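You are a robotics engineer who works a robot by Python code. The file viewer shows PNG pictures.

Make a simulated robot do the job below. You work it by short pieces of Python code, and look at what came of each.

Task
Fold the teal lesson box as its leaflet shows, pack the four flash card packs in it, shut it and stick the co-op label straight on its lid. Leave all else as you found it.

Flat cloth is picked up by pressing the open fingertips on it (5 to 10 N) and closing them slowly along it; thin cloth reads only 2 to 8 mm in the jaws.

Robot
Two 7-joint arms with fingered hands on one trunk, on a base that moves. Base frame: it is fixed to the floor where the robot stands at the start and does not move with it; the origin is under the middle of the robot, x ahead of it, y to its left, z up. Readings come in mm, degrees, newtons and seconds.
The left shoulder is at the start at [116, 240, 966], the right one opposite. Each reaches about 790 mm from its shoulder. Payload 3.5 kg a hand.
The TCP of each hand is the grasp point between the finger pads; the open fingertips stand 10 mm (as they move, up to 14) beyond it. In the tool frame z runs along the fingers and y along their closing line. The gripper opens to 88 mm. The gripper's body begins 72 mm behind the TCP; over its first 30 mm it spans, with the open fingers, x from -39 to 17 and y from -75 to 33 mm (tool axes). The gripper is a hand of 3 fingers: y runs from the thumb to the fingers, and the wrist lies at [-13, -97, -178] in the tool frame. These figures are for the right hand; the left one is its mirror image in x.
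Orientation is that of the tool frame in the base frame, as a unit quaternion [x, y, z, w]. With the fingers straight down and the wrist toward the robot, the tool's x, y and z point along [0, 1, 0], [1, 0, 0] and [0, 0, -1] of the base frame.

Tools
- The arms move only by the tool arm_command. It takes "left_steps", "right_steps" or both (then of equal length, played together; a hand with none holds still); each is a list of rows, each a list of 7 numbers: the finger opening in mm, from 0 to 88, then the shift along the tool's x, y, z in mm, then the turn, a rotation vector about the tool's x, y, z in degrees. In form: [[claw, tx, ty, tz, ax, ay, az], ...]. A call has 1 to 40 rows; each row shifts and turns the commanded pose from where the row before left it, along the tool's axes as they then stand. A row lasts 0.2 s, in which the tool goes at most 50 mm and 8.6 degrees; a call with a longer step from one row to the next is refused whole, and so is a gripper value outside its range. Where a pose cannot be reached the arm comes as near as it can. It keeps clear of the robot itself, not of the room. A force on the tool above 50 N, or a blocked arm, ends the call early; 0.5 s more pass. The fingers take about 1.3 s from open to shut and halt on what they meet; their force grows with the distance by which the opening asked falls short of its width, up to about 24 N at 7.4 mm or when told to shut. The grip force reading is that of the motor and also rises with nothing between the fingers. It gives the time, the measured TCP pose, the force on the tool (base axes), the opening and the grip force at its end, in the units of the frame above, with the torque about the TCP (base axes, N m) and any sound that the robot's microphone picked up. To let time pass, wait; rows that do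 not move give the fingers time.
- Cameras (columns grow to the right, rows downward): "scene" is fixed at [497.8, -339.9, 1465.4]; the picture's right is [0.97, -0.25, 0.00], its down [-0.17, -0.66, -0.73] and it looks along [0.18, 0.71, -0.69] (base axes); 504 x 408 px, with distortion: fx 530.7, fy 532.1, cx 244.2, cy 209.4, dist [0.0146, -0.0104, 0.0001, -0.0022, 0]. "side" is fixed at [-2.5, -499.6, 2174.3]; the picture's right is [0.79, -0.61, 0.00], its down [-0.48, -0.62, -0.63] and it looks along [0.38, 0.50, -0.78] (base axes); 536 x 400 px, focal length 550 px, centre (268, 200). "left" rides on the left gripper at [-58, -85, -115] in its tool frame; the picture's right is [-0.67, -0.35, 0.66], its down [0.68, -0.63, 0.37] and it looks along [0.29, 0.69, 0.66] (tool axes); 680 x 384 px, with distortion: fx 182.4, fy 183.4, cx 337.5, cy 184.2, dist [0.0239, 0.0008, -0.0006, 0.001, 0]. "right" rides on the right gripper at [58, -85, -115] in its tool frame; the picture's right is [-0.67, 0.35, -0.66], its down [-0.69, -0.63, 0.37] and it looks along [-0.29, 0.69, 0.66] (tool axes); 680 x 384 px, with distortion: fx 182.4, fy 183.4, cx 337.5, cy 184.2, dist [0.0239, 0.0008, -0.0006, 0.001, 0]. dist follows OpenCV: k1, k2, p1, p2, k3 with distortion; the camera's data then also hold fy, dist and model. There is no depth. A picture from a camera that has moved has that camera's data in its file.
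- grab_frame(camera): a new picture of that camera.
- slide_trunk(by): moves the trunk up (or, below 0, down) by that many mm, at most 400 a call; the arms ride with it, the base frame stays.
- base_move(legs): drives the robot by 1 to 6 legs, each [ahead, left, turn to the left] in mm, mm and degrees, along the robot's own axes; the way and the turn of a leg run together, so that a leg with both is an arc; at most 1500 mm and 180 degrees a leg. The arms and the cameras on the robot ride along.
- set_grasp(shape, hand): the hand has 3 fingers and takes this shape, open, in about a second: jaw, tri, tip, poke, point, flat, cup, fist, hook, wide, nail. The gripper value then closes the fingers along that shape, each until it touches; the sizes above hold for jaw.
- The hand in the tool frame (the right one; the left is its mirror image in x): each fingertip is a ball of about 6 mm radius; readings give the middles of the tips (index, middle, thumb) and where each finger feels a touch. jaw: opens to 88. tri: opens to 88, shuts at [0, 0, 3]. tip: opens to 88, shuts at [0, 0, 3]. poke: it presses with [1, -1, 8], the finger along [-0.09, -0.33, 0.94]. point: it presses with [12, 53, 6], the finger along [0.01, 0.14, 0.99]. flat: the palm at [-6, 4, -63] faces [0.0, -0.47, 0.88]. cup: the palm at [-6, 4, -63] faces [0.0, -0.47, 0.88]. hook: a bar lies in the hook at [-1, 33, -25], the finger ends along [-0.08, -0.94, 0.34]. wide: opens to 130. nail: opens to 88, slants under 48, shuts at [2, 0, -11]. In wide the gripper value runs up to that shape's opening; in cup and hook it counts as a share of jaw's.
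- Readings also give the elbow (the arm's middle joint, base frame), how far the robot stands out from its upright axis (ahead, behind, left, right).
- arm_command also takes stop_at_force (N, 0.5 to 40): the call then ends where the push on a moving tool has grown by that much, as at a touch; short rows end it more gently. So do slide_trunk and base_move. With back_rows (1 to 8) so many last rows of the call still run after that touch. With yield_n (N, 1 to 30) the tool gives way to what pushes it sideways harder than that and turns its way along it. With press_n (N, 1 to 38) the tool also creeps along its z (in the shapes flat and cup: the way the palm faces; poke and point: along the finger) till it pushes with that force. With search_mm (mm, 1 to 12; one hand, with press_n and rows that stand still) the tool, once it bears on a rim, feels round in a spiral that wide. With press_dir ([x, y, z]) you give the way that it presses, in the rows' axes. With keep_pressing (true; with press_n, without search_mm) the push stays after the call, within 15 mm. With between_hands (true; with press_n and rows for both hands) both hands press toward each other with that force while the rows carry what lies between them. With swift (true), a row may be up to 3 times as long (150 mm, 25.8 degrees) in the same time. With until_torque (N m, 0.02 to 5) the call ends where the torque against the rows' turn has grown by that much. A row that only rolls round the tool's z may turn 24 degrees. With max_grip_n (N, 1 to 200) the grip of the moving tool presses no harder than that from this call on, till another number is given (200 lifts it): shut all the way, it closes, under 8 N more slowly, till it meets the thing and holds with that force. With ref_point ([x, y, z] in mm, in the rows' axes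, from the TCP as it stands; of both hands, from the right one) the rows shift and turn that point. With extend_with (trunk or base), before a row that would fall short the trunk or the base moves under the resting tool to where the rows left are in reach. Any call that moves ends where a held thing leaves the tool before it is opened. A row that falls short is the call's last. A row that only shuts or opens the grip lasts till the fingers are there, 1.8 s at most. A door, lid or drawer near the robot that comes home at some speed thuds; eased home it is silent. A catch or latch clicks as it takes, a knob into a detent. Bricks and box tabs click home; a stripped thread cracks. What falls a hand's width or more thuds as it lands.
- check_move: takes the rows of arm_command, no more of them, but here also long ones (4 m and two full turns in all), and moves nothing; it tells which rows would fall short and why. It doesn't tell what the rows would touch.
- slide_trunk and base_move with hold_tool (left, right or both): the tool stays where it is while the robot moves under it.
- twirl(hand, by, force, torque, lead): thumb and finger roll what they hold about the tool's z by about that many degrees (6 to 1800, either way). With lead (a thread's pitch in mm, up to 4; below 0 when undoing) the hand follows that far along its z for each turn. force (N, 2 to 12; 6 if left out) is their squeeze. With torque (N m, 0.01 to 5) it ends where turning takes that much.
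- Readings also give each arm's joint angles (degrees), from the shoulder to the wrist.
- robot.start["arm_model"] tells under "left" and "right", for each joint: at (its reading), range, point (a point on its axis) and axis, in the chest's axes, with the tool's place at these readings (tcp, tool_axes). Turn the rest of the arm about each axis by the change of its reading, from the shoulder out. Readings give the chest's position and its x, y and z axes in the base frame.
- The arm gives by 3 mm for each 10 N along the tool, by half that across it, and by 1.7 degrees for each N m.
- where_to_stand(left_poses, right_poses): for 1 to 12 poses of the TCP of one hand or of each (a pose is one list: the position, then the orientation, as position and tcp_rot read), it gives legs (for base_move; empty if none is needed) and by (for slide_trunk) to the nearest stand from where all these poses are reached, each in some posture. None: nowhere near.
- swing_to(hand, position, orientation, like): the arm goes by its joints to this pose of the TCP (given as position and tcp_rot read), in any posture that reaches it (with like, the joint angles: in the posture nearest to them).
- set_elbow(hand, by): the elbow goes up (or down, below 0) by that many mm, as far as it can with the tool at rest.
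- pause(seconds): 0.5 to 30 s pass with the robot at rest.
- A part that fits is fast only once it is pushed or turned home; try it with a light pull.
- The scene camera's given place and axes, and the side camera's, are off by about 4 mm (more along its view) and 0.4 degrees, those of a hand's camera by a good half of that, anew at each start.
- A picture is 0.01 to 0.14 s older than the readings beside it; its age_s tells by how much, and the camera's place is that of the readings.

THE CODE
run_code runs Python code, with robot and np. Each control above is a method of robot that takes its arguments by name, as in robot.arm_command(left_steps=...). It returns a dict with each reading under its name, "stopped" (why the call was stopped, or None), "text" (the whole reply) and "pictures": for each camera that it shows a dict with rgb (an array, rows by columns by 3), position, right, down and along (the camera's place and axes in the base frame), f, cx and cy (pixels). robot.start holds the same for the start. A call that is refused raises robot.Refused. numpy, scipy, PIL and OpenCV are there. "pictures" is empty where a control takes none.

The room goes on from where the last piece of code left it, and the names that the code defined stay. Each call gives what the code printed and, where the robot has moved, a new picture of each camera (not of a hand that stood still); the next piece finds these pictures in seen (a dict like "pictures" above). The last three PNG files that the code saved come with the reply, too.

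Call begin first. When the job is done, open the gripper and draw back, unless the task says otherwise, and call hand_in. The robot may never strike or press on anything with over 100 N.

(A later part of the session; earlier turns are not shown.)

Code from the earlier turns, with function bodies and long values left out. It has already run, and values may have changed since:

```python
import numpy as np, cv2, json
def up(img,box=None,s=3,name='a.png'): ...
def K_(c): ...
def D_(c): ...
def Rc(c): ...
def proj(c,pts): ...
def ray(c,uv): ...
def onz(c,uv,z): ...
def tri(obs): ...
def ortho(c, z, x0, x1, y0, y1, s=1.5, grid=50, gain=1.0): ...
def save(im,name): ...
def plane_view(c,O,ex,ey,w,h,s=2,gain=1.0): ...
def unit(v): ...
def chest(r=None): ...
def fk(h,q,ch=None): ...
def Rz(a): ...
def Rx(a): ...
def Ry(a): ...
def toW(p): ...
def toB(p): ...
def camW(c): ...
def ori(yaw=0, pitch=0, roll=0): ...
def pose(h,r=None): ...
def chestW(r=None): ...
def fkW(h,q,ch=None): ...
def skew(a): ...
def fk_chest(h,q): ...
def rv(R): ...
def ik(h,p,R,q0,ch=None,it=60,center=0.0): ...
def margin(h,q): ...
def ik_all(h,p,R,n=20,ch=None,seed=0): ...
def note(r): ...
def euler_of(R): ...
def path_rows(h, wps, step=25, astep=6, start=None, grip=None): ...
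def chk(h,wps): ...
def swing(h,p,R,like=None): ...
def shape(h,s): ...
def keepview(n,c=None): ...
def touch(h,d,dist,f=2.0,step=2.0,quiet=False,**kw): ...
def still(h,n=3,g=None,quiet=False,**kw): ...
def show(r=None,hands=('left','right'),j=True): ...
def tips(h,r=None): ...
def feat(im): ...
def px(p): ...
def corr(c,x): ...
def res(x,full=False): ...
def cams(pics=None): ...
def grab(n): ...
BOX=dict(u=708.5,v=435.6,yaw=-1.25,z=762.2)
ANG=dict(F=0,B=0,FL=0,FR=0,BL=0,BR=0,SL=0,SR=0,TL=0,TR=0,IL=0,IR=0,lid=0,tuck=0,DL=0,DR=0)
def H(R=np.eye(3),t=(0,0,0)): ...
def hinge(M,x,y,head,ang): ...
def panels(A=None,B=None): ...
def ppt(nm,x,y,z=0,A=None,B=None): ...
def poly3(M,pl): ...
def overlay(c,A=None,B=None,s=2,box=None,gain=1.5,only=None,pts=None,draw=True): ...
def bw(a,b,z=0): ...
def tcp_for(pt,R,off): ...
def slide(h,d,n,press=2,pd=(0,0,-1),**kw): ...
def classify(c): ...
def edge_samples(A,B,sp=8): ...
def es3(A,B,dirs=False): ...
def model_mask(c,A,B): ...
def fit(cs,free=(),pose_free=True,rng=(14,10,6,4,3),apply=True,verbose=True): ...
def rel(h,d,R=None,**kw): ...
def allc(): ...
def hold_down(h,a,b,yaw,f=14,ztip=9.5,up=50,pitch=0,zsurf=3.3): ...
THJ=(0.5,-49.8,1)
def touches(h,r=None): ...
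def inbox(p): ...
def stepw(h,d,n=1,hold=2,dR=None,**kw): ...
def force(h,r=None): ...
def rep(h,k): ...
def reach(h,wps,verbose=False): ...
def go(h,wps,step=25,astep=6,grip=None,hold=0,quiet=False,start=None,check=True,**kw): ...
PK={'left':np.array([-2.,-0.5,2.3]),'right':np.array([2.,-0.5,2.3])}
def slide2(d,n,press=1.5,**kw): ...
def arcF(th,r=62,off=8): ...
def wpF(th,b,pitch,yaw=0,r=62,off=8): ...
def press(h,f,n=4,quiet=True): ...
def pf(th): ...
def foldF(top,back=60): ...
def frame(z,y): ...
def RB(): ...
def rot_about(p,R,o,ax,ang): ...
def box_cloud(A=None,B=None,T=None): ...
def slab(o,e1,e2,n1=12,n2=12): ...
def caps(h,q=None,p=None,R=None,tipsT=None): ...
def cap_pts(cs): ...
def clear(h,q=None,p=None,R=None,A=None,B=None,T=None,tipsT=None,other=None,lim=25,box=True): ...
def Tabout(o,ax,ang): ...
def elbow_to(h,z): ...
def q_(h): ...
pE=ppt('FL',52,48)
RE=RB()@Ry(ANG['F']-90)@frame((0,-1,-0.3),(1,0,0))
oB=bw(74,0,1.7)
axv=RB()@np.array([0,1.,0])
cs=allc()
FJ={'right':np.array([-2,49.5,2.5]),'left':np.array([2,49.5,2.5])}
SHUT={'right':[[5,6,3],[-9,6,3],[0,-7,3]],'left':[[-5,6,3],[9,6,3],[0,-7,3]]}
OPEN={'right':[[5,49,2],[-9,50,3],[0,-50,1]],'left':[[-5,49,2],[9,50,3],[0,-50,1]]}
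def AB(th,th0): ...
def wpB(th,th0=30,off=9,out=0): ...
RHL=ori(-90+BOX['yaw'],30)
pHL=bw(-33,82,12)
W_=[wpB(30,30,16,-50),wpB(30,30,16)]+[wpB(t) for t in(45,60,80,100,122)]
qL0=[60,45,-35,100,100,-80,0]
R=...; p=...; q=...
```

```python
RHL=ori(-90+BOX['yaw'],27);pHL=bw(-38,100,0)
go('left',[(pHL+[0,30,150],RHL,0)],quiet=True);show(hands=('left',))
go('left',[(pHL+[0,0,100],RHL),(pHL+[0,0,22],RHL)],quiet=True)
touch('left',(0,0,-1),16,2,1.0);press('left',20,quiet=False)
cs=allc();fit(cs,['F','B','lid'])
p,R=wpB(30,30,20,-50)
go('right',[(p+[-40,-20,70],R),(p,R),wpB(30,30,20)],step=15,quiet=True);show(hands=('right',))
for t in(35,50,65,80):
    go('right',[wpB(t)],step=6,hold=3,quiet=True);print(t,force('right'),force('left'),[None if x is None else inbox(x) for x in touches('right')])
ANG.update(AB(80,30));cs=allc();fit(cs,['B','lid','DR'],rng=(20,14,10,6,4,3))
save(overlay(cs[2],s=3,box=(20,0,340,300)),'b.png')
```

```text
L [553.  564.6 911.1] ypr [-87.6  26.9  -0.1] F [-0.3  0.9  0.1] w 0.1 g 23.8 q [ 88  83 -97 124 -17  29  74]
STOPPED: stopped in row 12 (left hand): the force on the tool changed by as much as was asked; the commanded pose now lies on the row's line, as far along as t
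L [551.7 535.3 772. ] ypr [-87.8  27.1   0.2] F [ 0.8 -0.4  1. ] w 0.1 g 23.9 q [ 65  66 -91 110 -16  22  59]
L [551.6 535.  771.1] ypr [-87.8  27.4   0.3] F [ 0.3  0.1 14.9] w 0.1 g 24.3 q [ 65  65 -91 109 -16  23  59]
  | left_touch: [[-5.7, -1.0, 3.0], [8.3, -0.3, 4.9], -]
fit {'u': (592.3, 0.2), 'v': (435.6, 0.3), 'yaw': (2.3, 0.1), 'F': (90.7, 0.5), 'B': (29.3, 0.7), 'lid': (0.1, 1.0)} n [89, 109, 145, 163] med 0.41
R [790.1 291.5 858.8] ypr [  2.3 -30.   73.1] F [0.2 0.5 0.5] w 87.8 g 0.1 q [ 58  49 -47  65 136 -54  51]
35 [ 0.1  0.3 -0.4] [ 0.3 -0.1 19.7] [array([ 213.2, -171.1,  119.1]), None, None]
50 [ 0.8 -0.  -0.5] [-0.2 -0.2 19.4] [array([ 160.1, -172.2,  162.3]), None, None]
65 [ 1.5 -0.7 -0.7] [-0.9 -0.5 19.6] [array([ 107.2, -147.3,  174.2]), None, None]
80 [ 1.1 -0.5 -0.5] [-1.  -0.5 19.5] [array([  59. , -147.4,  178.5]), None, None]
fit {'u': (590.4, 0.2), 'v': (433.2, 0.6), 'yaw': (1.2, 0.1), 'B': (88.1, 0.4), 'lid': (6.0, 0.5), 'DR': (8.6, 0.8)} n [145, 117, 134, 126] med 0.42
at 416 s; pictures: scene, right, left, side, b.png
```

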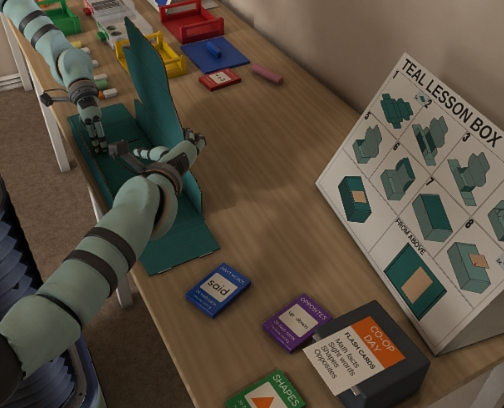

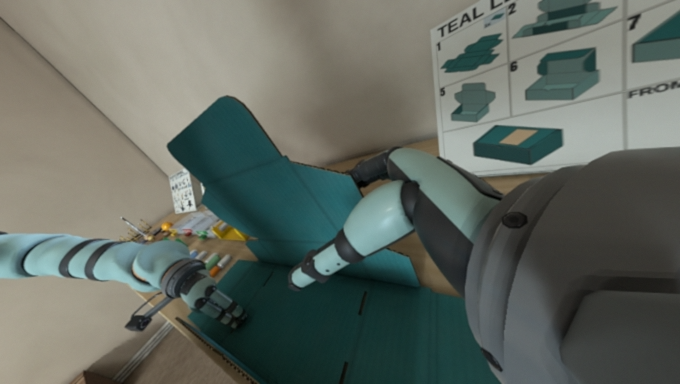

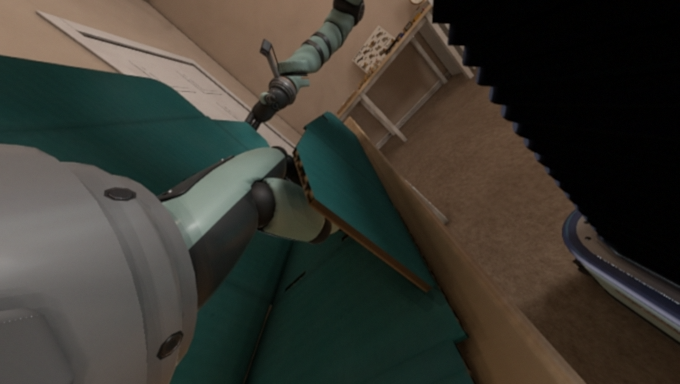

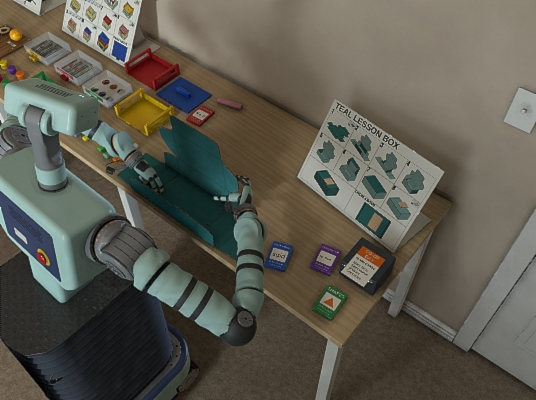

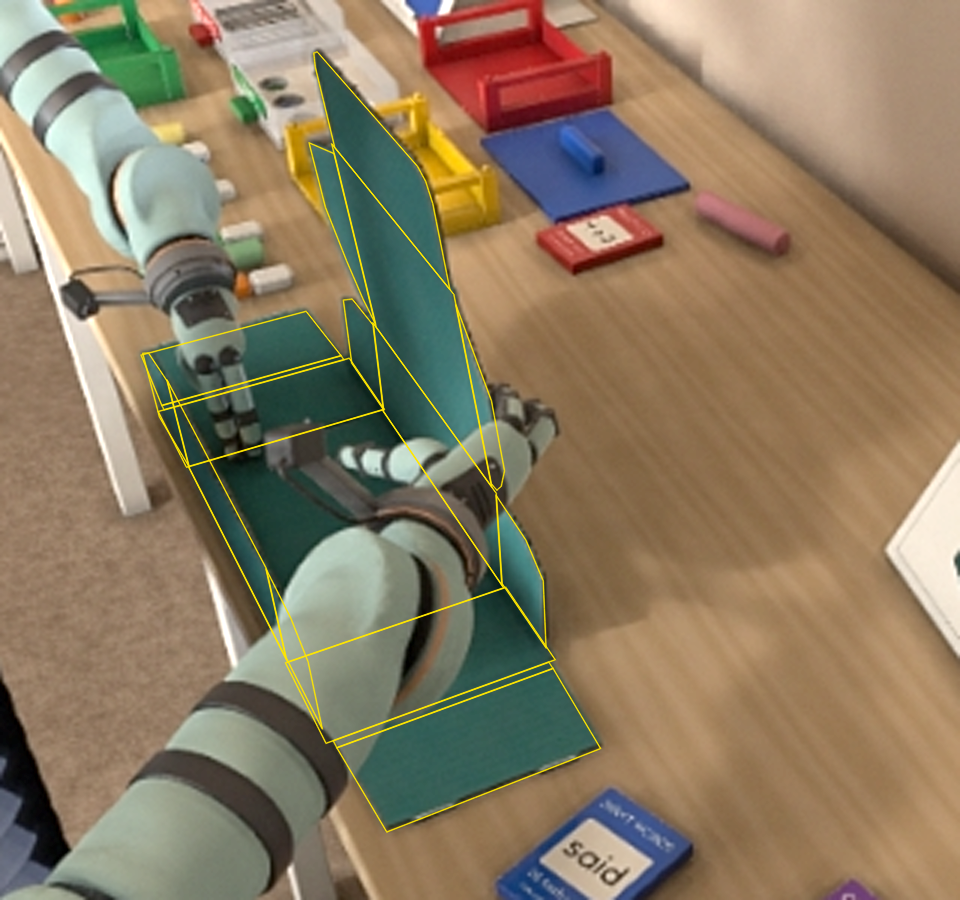

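```python
def AB(th,th0):
    k=np.clip((th-th0)/30,0,1);return dict(B=th,lid=6.5*k,DR=8*k)
def foldB(top,start):
    go('right',[wpB(t,0,8.0) for t in list(np.arange(start,top,10))+[top]],step=6,hold=3,quiet=True);print(force('right'),force('left'))
    ANG.update(AB(top,0));cs=allc();fit(cs,['B','lid','DR'],rng=(10,6,4,3))
    go('right',[wpB(t,0,8.0) for t in np.linspace(top-10,top-45,4)],step=8,hold=3,quiet=True);print(force('right'),touches('right'))
    ANG.update(B=top-29,lid=0,DR=0);cs=allc();fit(cs,['B','lid','DR','F'],rng=(14,10,6,4,3));return cs
cs=foldB(112,95)
save(overlay(cs[2],s=3,box=(20,0,340,300)),'b.png')
```

```text
[1.1 0.  0.3] [-0.8 -1.1 19.7]
fit {'u': (590.7, 0.2), 'v': (433.7, 0.5), 'yaw': (1.0, 0.1), 'B': (113.6, 0.4), 'lid': (6.2, 0.6), 'DR': (8.0, 0.8)} n [132, 120, 198, 260] med 0.65
[ 0.1 -0.2  0. ] [None, None, None]
fit {'u': (590.4, 0.3), 'v': (435.1, 0.4), 'yaw': (0.9, 0.1), 'B': (75.7, 0.5), 'lid': (1.0, 0.7), 'DR': (0.2, 0.9), 'F': (91.9, 0.5)} n [132, 92, 121, 135] med 0.38
at 424 s; pictures: scene, right, side, b.png
```

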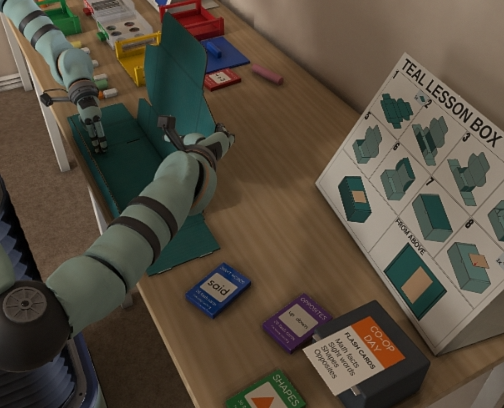

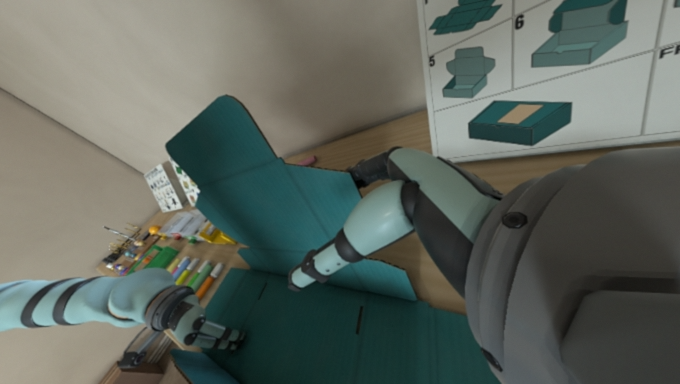

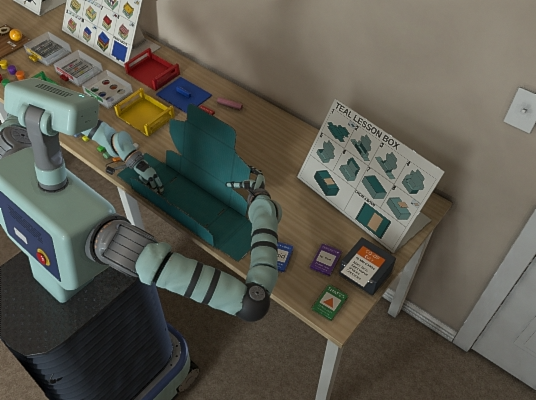

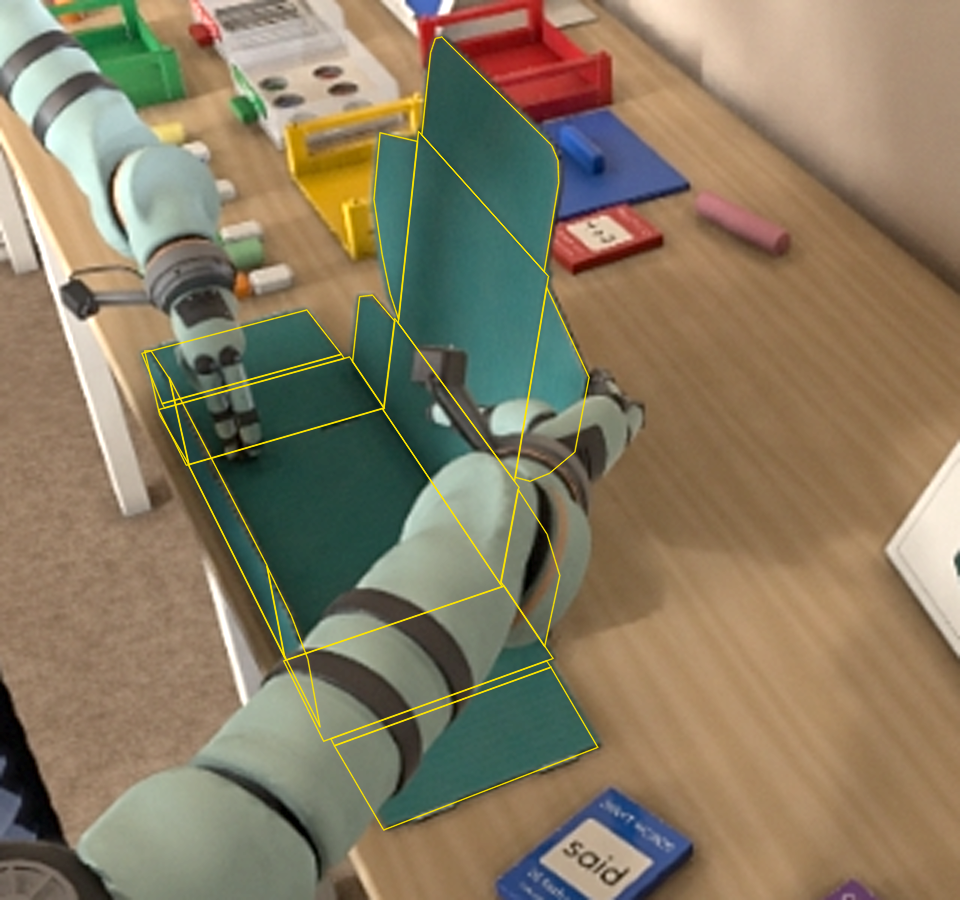

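```python
print(clear('left',q_('left'),*pose('left'),A=AB(127,0)))
cs=foldB(124.5,80)
save(overlay(cs[2],s=3,box=(20,0,340,300)),'b.png')
```

```text
{'wrist': ('DL', 17), 'flange': ('DL', 7), 'palm': ('DL', 10), 'fing': ('base', -1), 'fing_table': 2, 'thumb': ('base', 2), 'thumb_table': 5}
[ 1.  -0.3  0.3] [-0.8 -1.1 19.5]
fit {'u': (590.6, 0.2), 'v': (435.6, 0.4), 'yaw': (1.1, 0.1), 'B': (119.0, 0.3), 'lid': (17.7, 0.4), 'DR': (12.1, 1.0)} n [96, 50, 186, 245] med 0.21
[ 0.  -0.3 -0.1] [None, None, None]
fit {'u': (590.6, 0.3), 'v': (433.7, 0.6), 'yaw': (1.0, 0.1), 'B': (92.6, 0.5), 'lid': (2.2, 0.7), 'DR': (1.4, 0.6), 'F': (91.9, 0.5)} n [134, 110, 123, 124] med 0.38
at 437 s; pictures: scene, right, side, b.png
```

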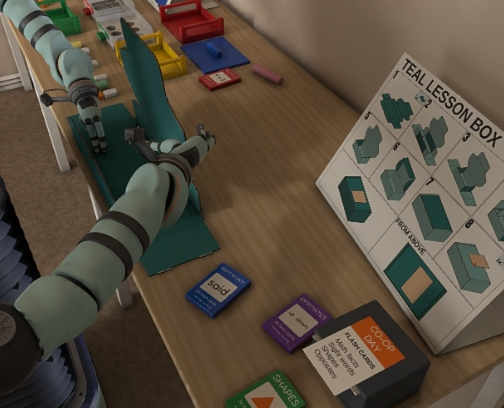

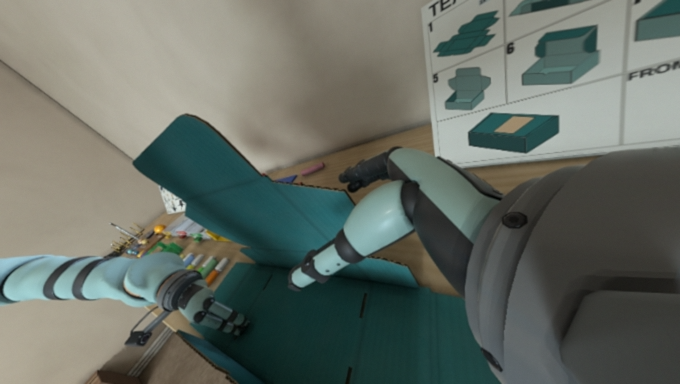

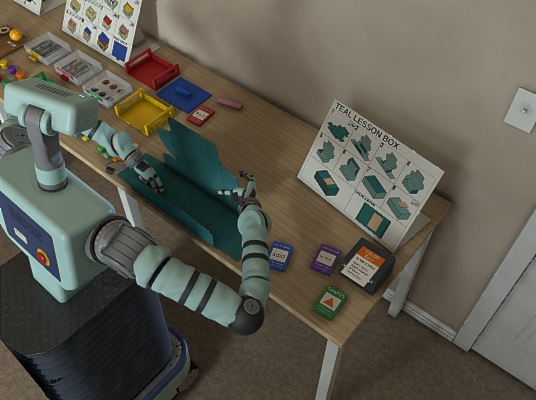

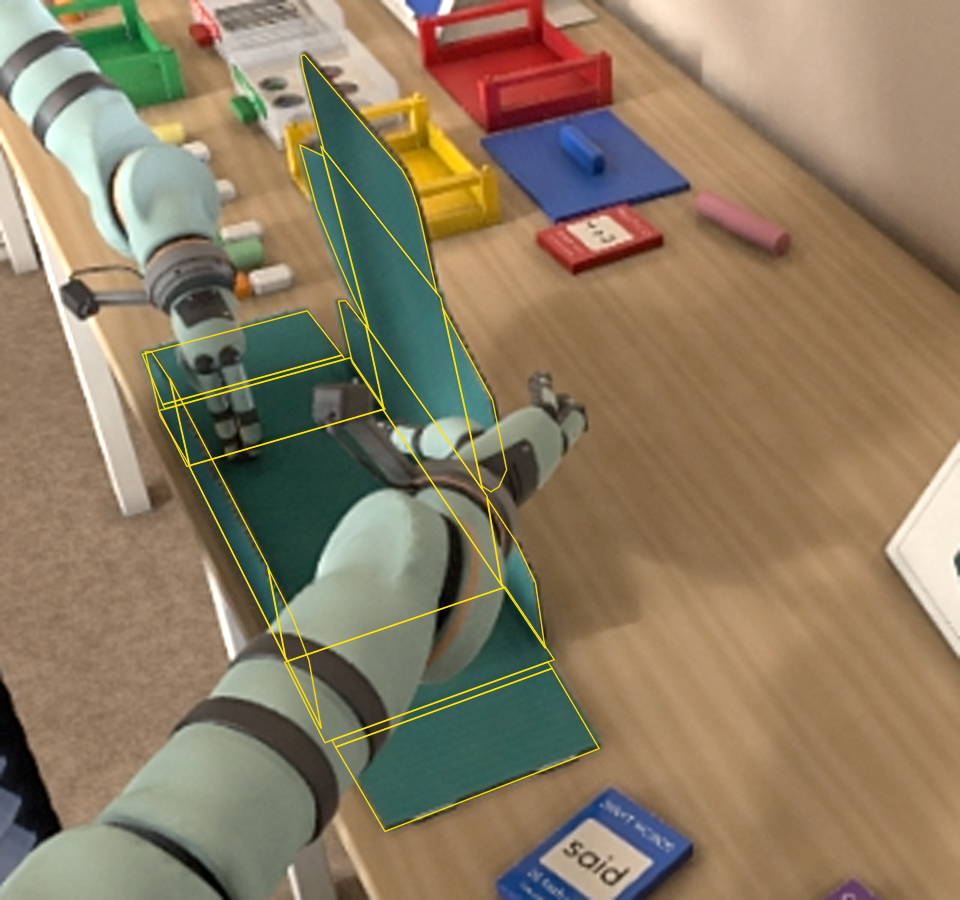

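```python
def wpBt(th,th0=92,off=8,out=0):
    k=np.clip((th0-th)/28,0,1);A=dict(B=th,lid=2-15*k,DR=-10*k);pt=ppt('DR',46-out,95,off,A);ro=(th+A['lid']-90)*0.5
    R=RB()@Ry(-ro)@frame((0,1,-0.3),(1,0,0));return (tcp_for(pt,R,THJ),R),A
def unfoldB(low):
    go('right',[wpBt(t)[0] for t in list(np.arange(92,low,-8))+[low]],step=6,hold=3,quiet=True);print(force('right'),force('left'))
    ANG.update(wpBt(low)[1]);cs=allc();fit(cs,['B','lid','DR'],rng=(14,10,6,4,3))
    go('right',[wpBt(t)[0] for t in np.linspace(low+8,100,4)],step=8,hold=3,quiet=True);print(force('right'),touches('right'))
    ANG.update(B=89,lid=1,DR=0);cs=allc();fit(cs,['B','lid','DR','F'],rng=(14,10,6,4,3));return cs
cs=unfoldB(66)
```

```text
[-0.4  0.   0.2] [-0.4 -1.1 20.1]
fit {'u': (590.5, 0.2), 'v': (435.1, 0.5), 'yaw': (0.9, 0.1), 'B': (58.3, 0.5), 'lid': (-1.3, 0.7), 'DR': (-6.8, 0.7)} n [95, 79, 120, 132] med 0.45
[ 0.  -0.4  0.2] [array([711.1, 267.6, 948.4]), None, None]
fit {'u': (590.6, 0.3), 'v': (433.6, 0.5), 'yaw': (1.2, 0.1), 'B': (78.7, 0.5), 'lid': (-1.7, 0.6), 'DR': (-0.9, 1.1), 'F': (90.6, 0.6)} n [117, 118, 118, 130] med 0.39
at 451 s; pictures: scene, right, side
```

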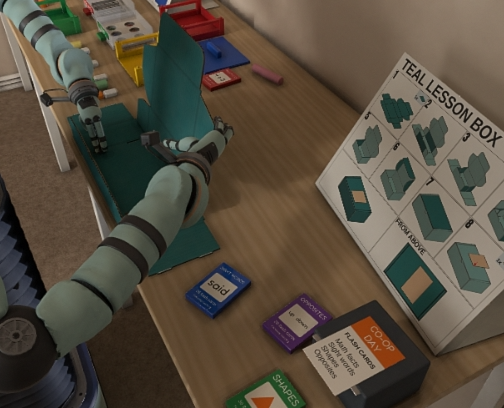

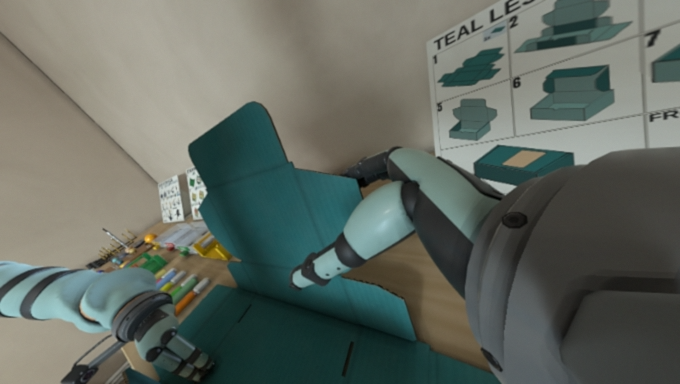

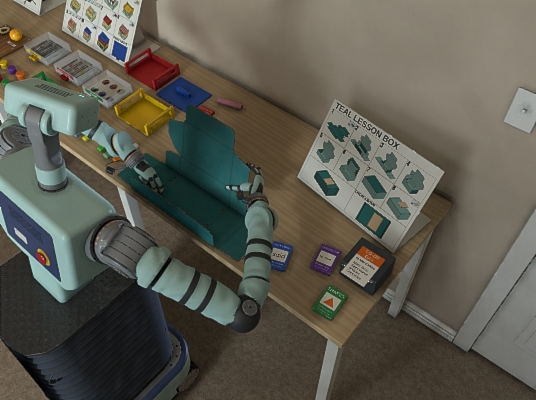

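```python
def AB(th,th0):
    k=np.clip((th-th0)/30,0,1);return dict(B=th,lid=10*k,DR=8*k)
def foldB(top,start,back=70):
    go('right',[wpB(t,0,8.0) for t in list(np.arange(start,top,10))+[top]],step=6,hold=3,quiet=True);f=force('right')
    ANG.update(AB(top,0));cs=allc();fit(cs,['B','lid','DR'],rng=(14,10,6,4,3))
    go('right',[wpB(t,0,8.0) for t in np.linspace(top-10,back,4)],step=8,hold=3,quiet=True);print(f,touches('right'))
    ANG.update(B=84,lid=0,DR=0);cs=allc();fit(cs,['B','lid','DR','F'],rng=(20,14,10,6,4,3));return cs
go('right',[wpB(62,0,8.0)],step=8,hold=3,quiet=True);print(touches('right'));cs=allc();fit(cs,['B','lid','DR','F'])
cs=foldB(108,70,66)
if ANG['B']<83: cs=foldB(108+(86-ANG['B'])*0.7,70,70)
```

```text
[None, None, None]
fit {'u': (590.2, 0.2), 'v': (433.9, 0.5), 'yaw': (1.1, 0.1), 'B': (77.8, 0.4), 'lid': (-0.5, 0.6), 'DR': (-0.4, 0.7), 'F': (91.0, 0.6)} n [138, 114, 123, 148] med 0.37
fit {'u': (590.3, 0.2), 'v': (434.4, 0.5), 'yaw': (1.0, 0.1), 'B': (112.1, 0.3), 'lid': (7.4, 0.4), 'DR': (6.9, 0.9)} n [127, 117, 191, 230] med 0.5
[ 0.7 -0.1  0.1] [None, None, None]
fit {'u': (590.5, 0.3), 'v': (434.6, 0.5), 'yaw': (0.9, 0.1), 'B': (84.8, 0.5), 'lid': (1.1, 0.7), 'DR': (0.4, 0.7), 'F': (91.7, 0.4)} n [127, 98, 121, 132] med 0.34
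at 470 s; pictures: scene, right, side
```

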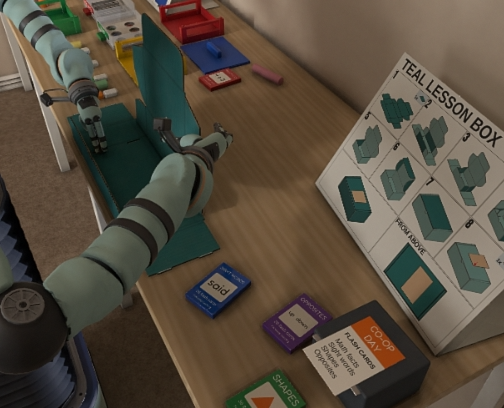

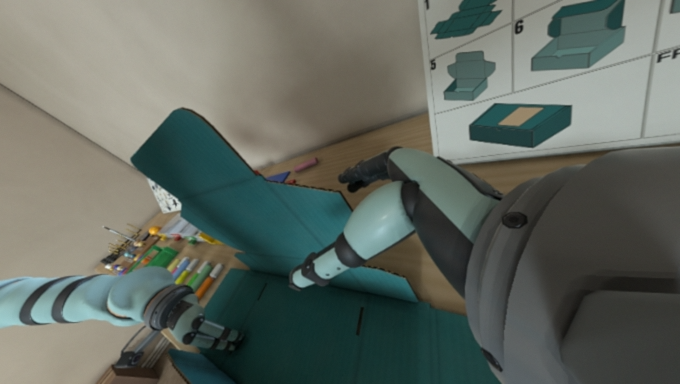

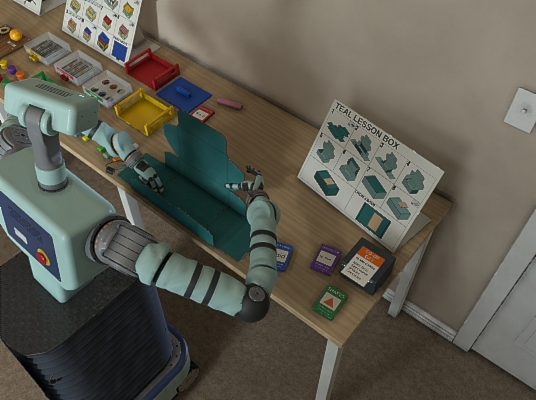

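```python
cs=foldB(109.8,75,72)
p,R=pose('right');go('right',[(p-RB()@np.array([0,70,-20.]),R),(bw(-60,-330,200),ori(70,25))],quiet=True)
cs=allc();fit(cs,['B','lid','F','FL','FR','BL','BR'])
save(overlay(cs[1],s=2),'a.png');save(overlay(cs[2],s=3,box=(20,0,340,300)),'b.png')
```

```text
fit {'u': (590.6, 0.2), 'v': (433.3, 0.5), 'yaw': (0.9, 0.1), 'B': (113.1, 0.3), 'lid': (6.2, 0.5), 'DR': (7.3, 0.8)} n [129, 119, 187, 243] med 0.47
[ 0.6 -0.2 -0. ] [None, None, None]
fit {'u': (590.3, 0.2), 'v': (434.7, 0.5), 'yaw': (0.9, 0.1), 'B': (86.5, 0.5), 'lid': (1.3, 0.6), 'DR': (0.8, 0.8), 'F': (91.9, 0.5)} n [135, 102, 127, 126] med 0.33
fit {'u': (590.3, 0.2), 'v': (434.1, 0.3), 'yaw': (1.1, 0.1), 'B': (86.9, 0.4), 'lid': (0.7, 0.6), 'F': (91.6, 0.5), 'FL': (-1.4, 0.8), 'FR': (-1.9, 0.6), 'BL': (0.0, 0.7), 'BR': (-1.0, 0.7)} n [138, 212, 138, 149] med 0.3
at 491 s; pictures: scene, right, side, a.png, b.png
```

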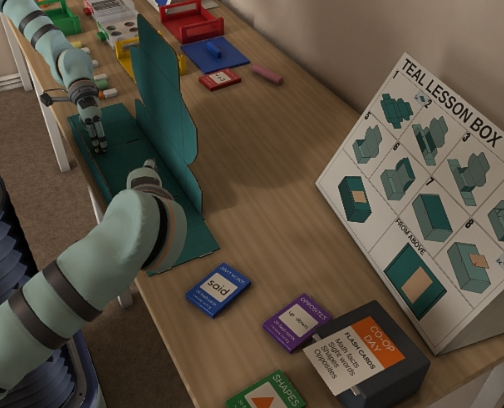

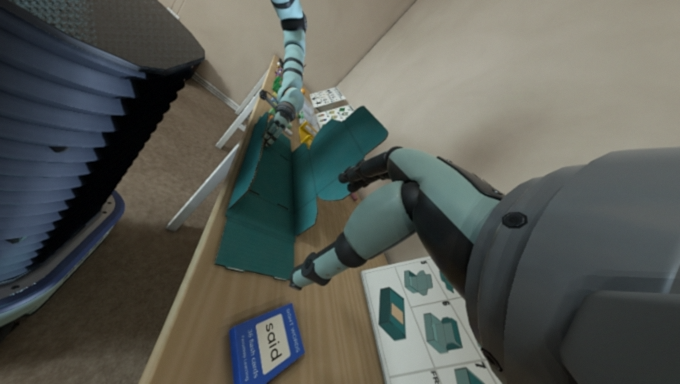

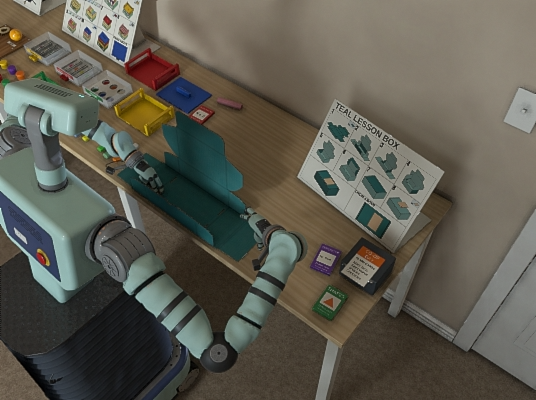

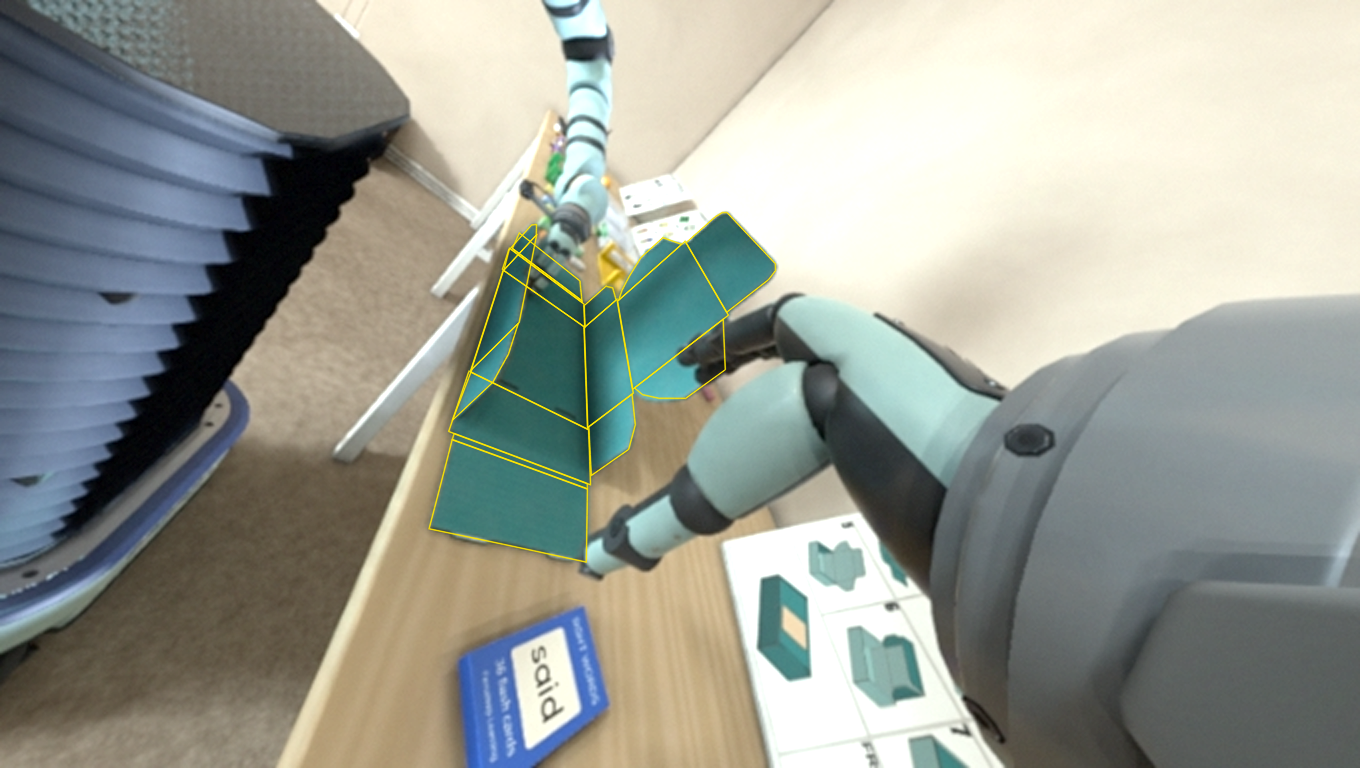

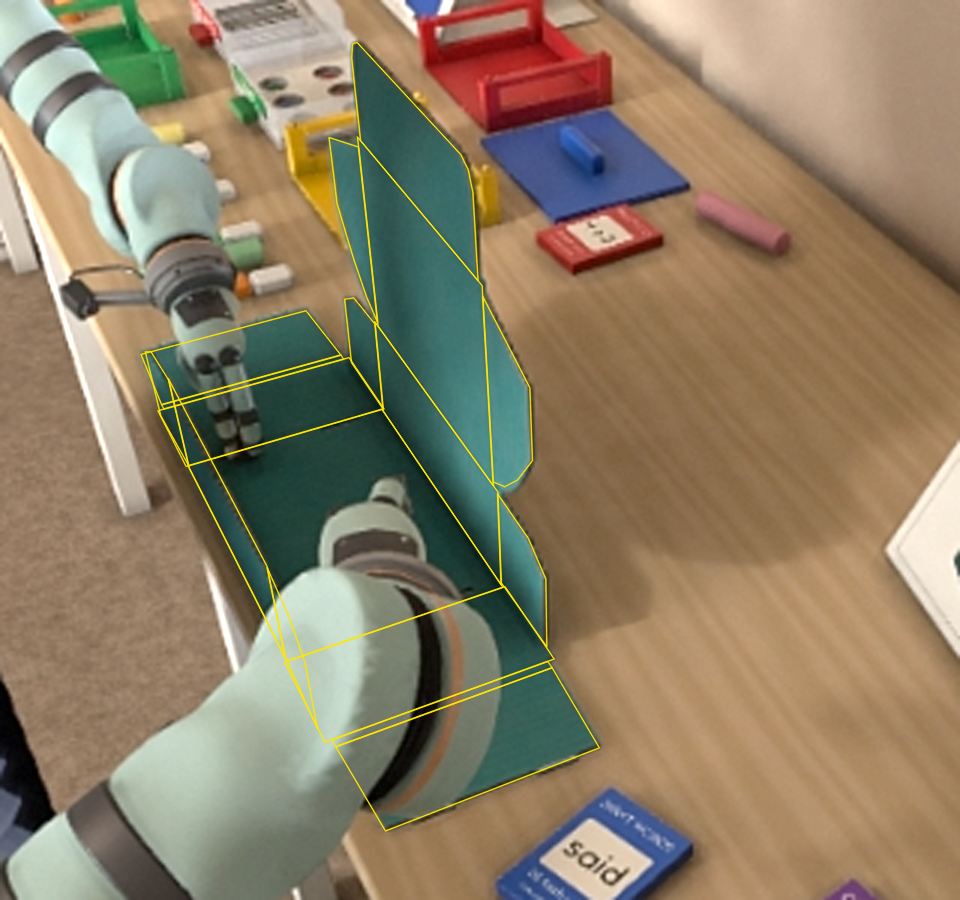

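```python
ANG.update(FL=0,FR=0,BL=0,BR=0,DR=0)
shape('right','poke')
POKE={'right':[[2,-0.5,2.3],[-8.7,-3,-39],[5,-3,-34]],'left':[[-2,-0.5,2.3],[8.7,-3,-39],[-5,-3,-34]]}
RP=ori(60,15)
def wpFin(th,b=-70,r=64,off=7.7):
    return (tcp_for(ppt('F',r,-b,off,{'F':th}),RP,PK['right']),RP)
for th in(95,68): print(clear('right',None,*wpFin(th),A={'F':th},tipsT=POKE['right']))
p,R=wpFin(103)
go('right',[(p+[0,-40,80],R),(p+[0,0,50],R),(p,R)],step=15,quiet=True)
def easeF(th):
    go('right',[wpFin(t) for t in(92,82,th)],step=4,hold=2,quiet=True);f=force('right')
    ANG['F']=th;cs=allc();fit(cs,['F'])
    go('right',[wpFin(t) for t in(85,103)],step=6,hold=2,quiet=True)
    ANG['F']=89;cs=allc();fit(cs,['F','B']);print(f);return cs
cs=easeF(71)
```

```text
[[2.3, 3.4, 4.8], [-7.7, -2.8, -36.5], [8.9, 0.8, -31.7]] 0.0
{'fing': ('F', 1), 'thumb': ('F', 5)}
{'fing': ('F', 1), 'thumb': ('F', 5)}
fit {'u': (590.3, 0.2), 'v': (434.1, 0.3), 'yaw': (1.1, 0.1), 'F': (72.4, 0.6)} n [51, 106, 168, 158] med 0.36
fit {'u': (590.5, 0.2), 'v': (434.8, 0.3), 'yaw': (1.1, 0.1), 'F': (82.2, 0.4), 'B': (87.0, 0.1)} n [133, 107, 174, 149] med 0.39
[1.2 0.2 0. ]
at 504 s; pictures: scene, right, side
```

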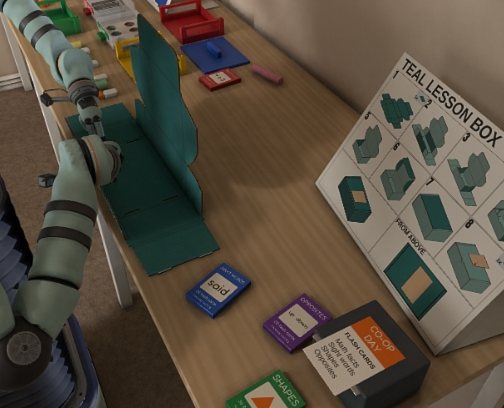

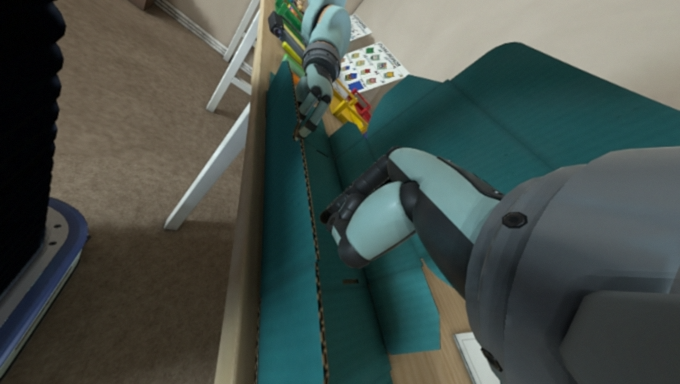

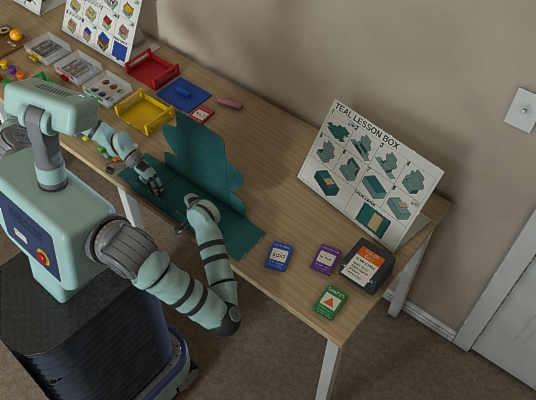

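```python
def hold2(h,a,b,R,f=18,up=None):
    if up: go(h,[(bw(a,b,up),R)],quiet=True)
    go(h,[(bw(a,b,19),R)],quiet=True);touch(h,(0,0,-1),14,2,1.0,quiet=True);press(h,f,quiet=False)
rel('left',(0,0,12),quiet=True)
RHL=ori(-90+BOX['yaw'],15)
print(clear('left',ik('left',bw(3,70,11),RHL,q_('left'))[0],bw(3,70,11),RHL,A={'F':118}))
hold2('left',3,70,RHL,18,25)
rel('right',(0,0,45),quiet=True)
RP=ori(20,40)
def wpFo(th,b=-60,r=62,off=7.7):
    return (tcp_for(ppt('F',r,-b,-off,{'F':th}),RP,PK['right']),RP)
for th in(82,117): print(clear('right',None,*wpFo(th),A={'F':th},tipsT=POKE['right'],other=caps('left',q_('left'),*pose('left'))))
p,R=wpFo(70);go('right',[(p+[0,0,60],R),(p,R)],step=15,quiet=True)
def pushF(th):
    go('right',[wpFo(t) for t in(80,95,105,th)],step=5,hold=2,quiet=True);f=force('right')
    ANG['F']=th;cs=allc();fit(cs,['F'])
    go('right',[wpFo(t) for t in(100,85,72)],step=8,hold=2,quiet=True)
    ANG['F']=87;cs=allc();fit(cs,['F','B']);print(f);return cs
cs=pushF(113)
```

```text
{'wrist': ('DL', 22), 'cam': ('FL', 23), 'fing': ('base', 0), 'fing_table': 3, 'thumb': ('base', 2), 'thumb_table': 5}
L [591.8 503.3 771. ] ypr [-88.8  15.4   0.3] F [-1.   0.4 14.6] w 0.1 g 24.1 q [  87   54 -108  103  -17   16   76]
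{'fing': ('F', -2), 'thumb': ('F', 24)}
{'fing': ('F', 1)}
    [488.8 370.6 879.9] q [-40 -21 -29 138  39 -34 -52] err 52.6 elbow [ 40.7 340.7 897.7] wrist [327.2 318.7 901.8]
    [488.8 370.6 819.9] q [-37 -11 -26 140  33 -34 -38] err 0.0 elbow [ 28.9 289.2 882. ] wrist [316.  294.2 893.8]
Traceback (most recent call last):
  File "code58", line 14, in <module>
    p,R=wpFo(70);go('right',[(p+[0,0,60],R),(p,R)],step=15,quiet=True)
                 ~~^^^^^^^^^^^^^^^^^^^^^^^^^^^^^^^^^^^^^^^^^^^^^^^^^^^
  File "code30", line 17, in go
    if e>3 or q[3]<20: reach(h,wps,True);raise RuntimeError('unreachable %.1f'%e)
                                         ^^^^^^^^^^^^^^^^^^^^^^^^^^^^^^^^^^^^^^^^
RuntimeError: unreachable 59.1
at 511 s; pictures: scene, right, left, side
```

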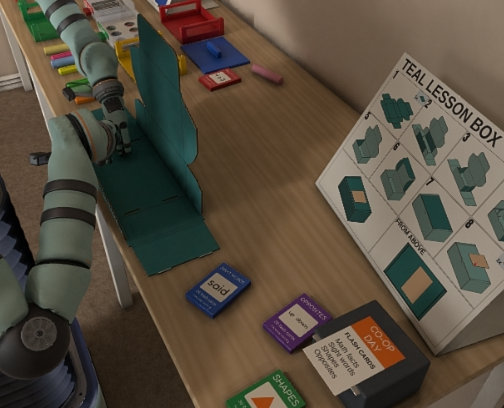

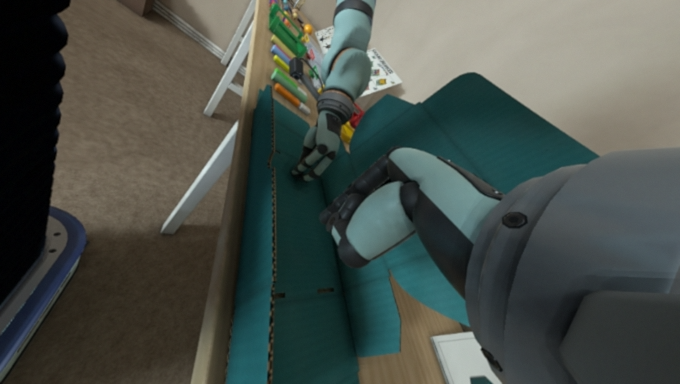

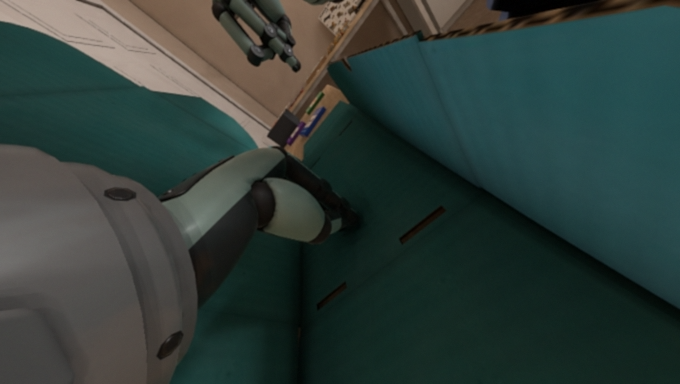

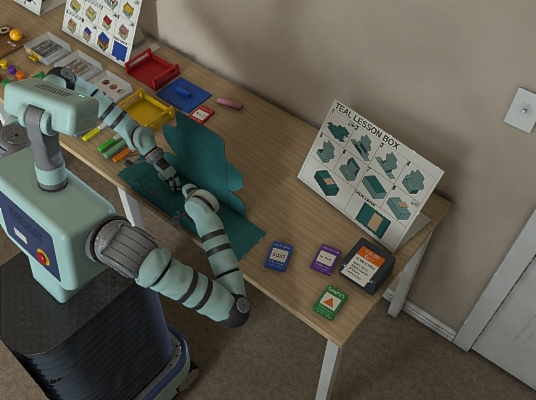

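```python
rel('left',(0,0,14),quiet=True)
r=note(robot.base_move(legs=[[-110,0,0]],hold_tool='both'));show();print(chestW()[0])
hold2('left',3,70,RHL,18)
RP=ori(30,35)
p,R=wpFo(70);go('right',[(p+[0,0,60],R),(p,R)],step=15,quiet=True)
def pushF(th):
    go('right',[wpFo(t) for t in(80,95,105,th)],step=5,hold=2,quiet=True);f=force('right')
    ANG['F']=th;cs=allc();fit(cs,['F'])
    go('right',[wpFo(t) for t in(100,85,72)],step=8,hold=2,quiet=True)
    ANG['F']=87;cs=allc();fit(cs,['F','B']);print(f);return cs
cs=pushF(112)
```

```text
L [592.3 504.8 776.3] ypr [-88.8  15.1  -0. ] F [-0.5  0.3 -0.1] w 0.1 g 23.9 q [  88   44 -105   74  -19   39   70]
R [542.5 361.1 868.4] ypr [59.6 15.1  0.1] F [ 0.3 -0.3 -0.1] w 0.0 g 0.0 q [ 41  45 -29 115  83 -69  11]
[  79.1  447.8 1111.9]
L [592.9 504.4 770.6] ypr [-88.8  15.3   0.2] F [-0.5  0.2 12.7] w 0.1 g 23.6 q [  87   44 -105   72  -19   40   69]
fit {'u': (590.9, 0.1), 'v': (434.7, 0.3), 'yaw': (1.1, 0.1), 'F': (113.3, 0.3)} n [143, 100, 181, 168] med 0.29
fit {'u': (590.8, 0.3), 'v': (434.8, 0.3), 'yaw': (1.1, 0.1), 'F': (94.6, 0.3), 'B': (86.9, 0.1)} n [86, 97, 162, 154] med 0.32
[-2.3  0.1 -0.2]
at 527 s; pictures: scene, right, side
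```

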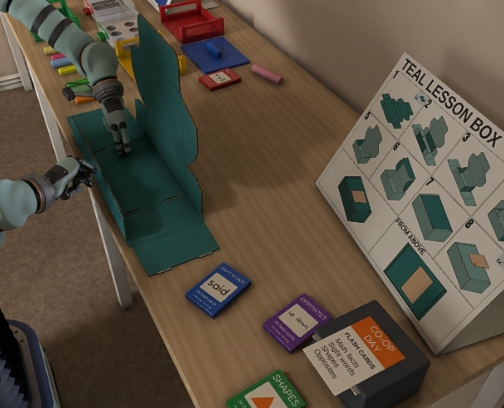

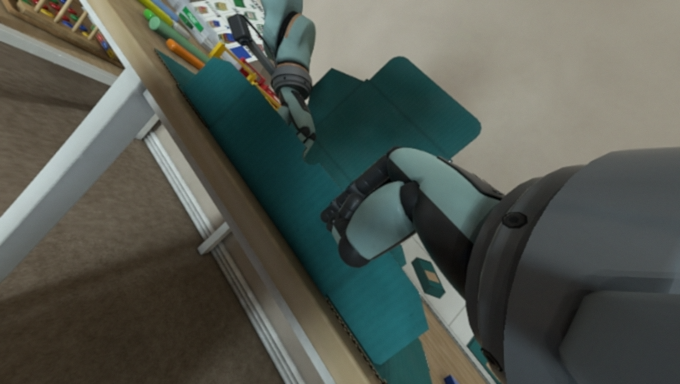

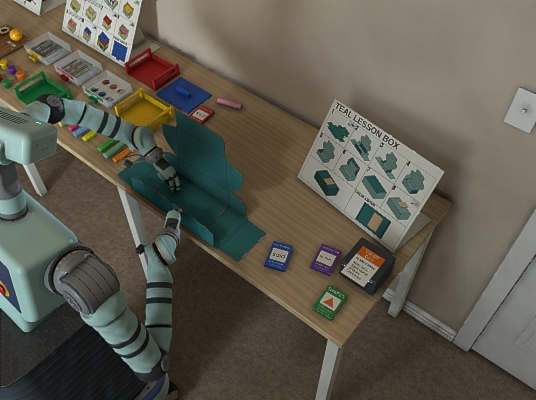

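```python
rel('right',(0,0,55),quiet=True)
RP=ori(60,15)
p,R=wpFin(106);go('right',[(p+[0,0,45],R),(p,R)],step=15,quiet=True)
def easeF(th):
    go('right',[wpFin(t) for t in(95,86,th)],step=4,hold=2,quiet=True);f=force('right')
    ANG['F']=th;cs=allc();fit(cs,['F'])
    go('right',[wpFin(t) for t in(90,104)],step=6,hold=2,quiet=True)
    ANG['F']=89;cs=allc();fit(cs,['F','B']);print(f);return cs
cs=easeF(80)
if ANG['F']>90: cs=easeF(80-(ANG['F']-88.5))
```

```text
fit {'u': (590.9, 0.2), 'v': (435.6, 0.3), 'yaw': (1.1, 0.1), 'F': (85.6, 0.3)} n [77, 90, 164, 142] med 0.33
fit {'u': (591.3, 0.3), 'v': (435.1, 0.3), 'yaw': (1.1, 0.1), 'F': (83.9, 0.4), 'B': (87.0, 0.1)} n [92, 96, 171, 139] med 0.31
[ 0.1 -0.6  0.2]
at 534 s; pictures: scene, right, side
```

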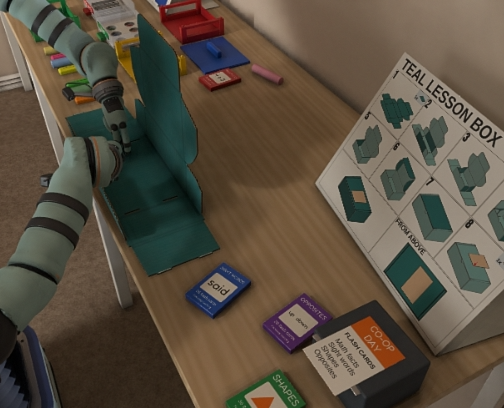

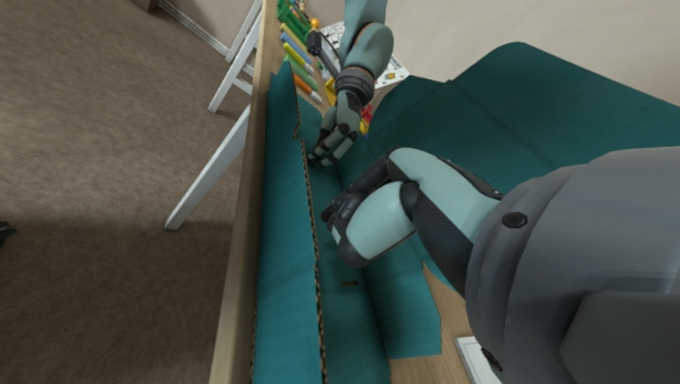

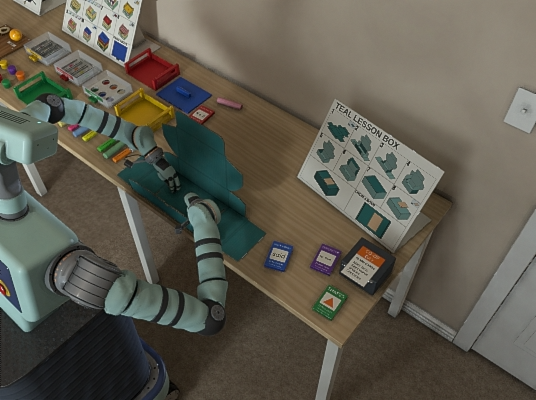

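```python
EY={'FR':-1,'BR':1,'FL':1,'BL':-1}
def wpEar(nm,phi,x=55,hgt=36,off=7.7):
    h='right' if nm[1]=='R' else 'left';s=1 if h=='right' else -1
    zz=(0.42,0.85*s,-0.36) if nm[0]=='F' else (0.0,1.0*s,-0.38)
    R=RB()@frame(zz,(1,-0.5*s*(nm[0]=='F'),0))
    return tcp_for(ppt(nm,x,EY[nm]*hgt,-off,{nm:phi}),R,PK[h]),R
def checkEar(nm):
    h='right' if nm[1]=='R' else 'left';o='left' if h=='right' else 'right';q=q_(h)
    for phi in(-15,0,30,60,90,122):
        p,R=wpEar(nm,phi);q,e=ik(h,p,R,q,center=0.3);print(nm,phi,np.round(q),round(e),clear(h,q,p,R,A={nm:max(phi,0)},tipsT=POKE[h],other=caps(o,q_(o),*pose(o))))
checkEar('BR');checkEar('FR')
```

```text
BR -15 [ 44.  29. -12.  53. 122. -57.   9.] 0 {'fing': ('BR', 14), 'thumb': ('BR', -1)}
BR 0 [ 40.  28.  -8.  58. 117. -58.  12.] 0 {'fing': ('BR', 1), 'thumb': ('BR', 8)}
BR 30 [ 34.  28.  -6.  69. 112. -58.  18.] 0 {'fing': ('BR', 1), 'thumb': ('BR', 12)}
BR 60 [ 29.  27.  -6.  77. 107. -56.  23.] 0 {'fing': ('BR', 1), 'thumb': ('BR', 17)}
BR 90 [ 27.  25.  -8.  82. 101. -53.  26.] 0 {'fing': ('BR', 1)}
BR 122 [ 29.  22. -10.  82.  96. -51.  28.] 0 {'wrist': ('FR', 20), 'flange': ('FR', 22), 'fing': ('BR', 1)}
FR -15 [ -7.  20.  -5. 119.  56. -34.  56.] 0 {'fing': ('FR', 8)}
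FR 0 [ -4.  21.  -4. 117.  56. -35.  57.] 0 {'fing': ('FR', -3), 'thumb': ('FR', 18)}
FR 30 [  1.  20.  -4. 113.  55. -36.  59.] 0 {'fing': ('FR', 1)}
FR 60 [  6.  17.  -5. 110.  51. -38.  62.] 0 {'fing': ('FR', 1), 'thumb': ('FR', 24)}
FR 90 [  8.  13.  -7. 109.  46. -39.  64.] 0 {'fing': ('FR', 1), 'thumb': ('FR', 7)}
FR 122 [  8.   9.  -9. 110.  39. -39.  67.] 0 {'fing': ('FR', 1), 'thumb': ('FR', -10)}
at 534 s; pictures: none, as the robot has not moved
```

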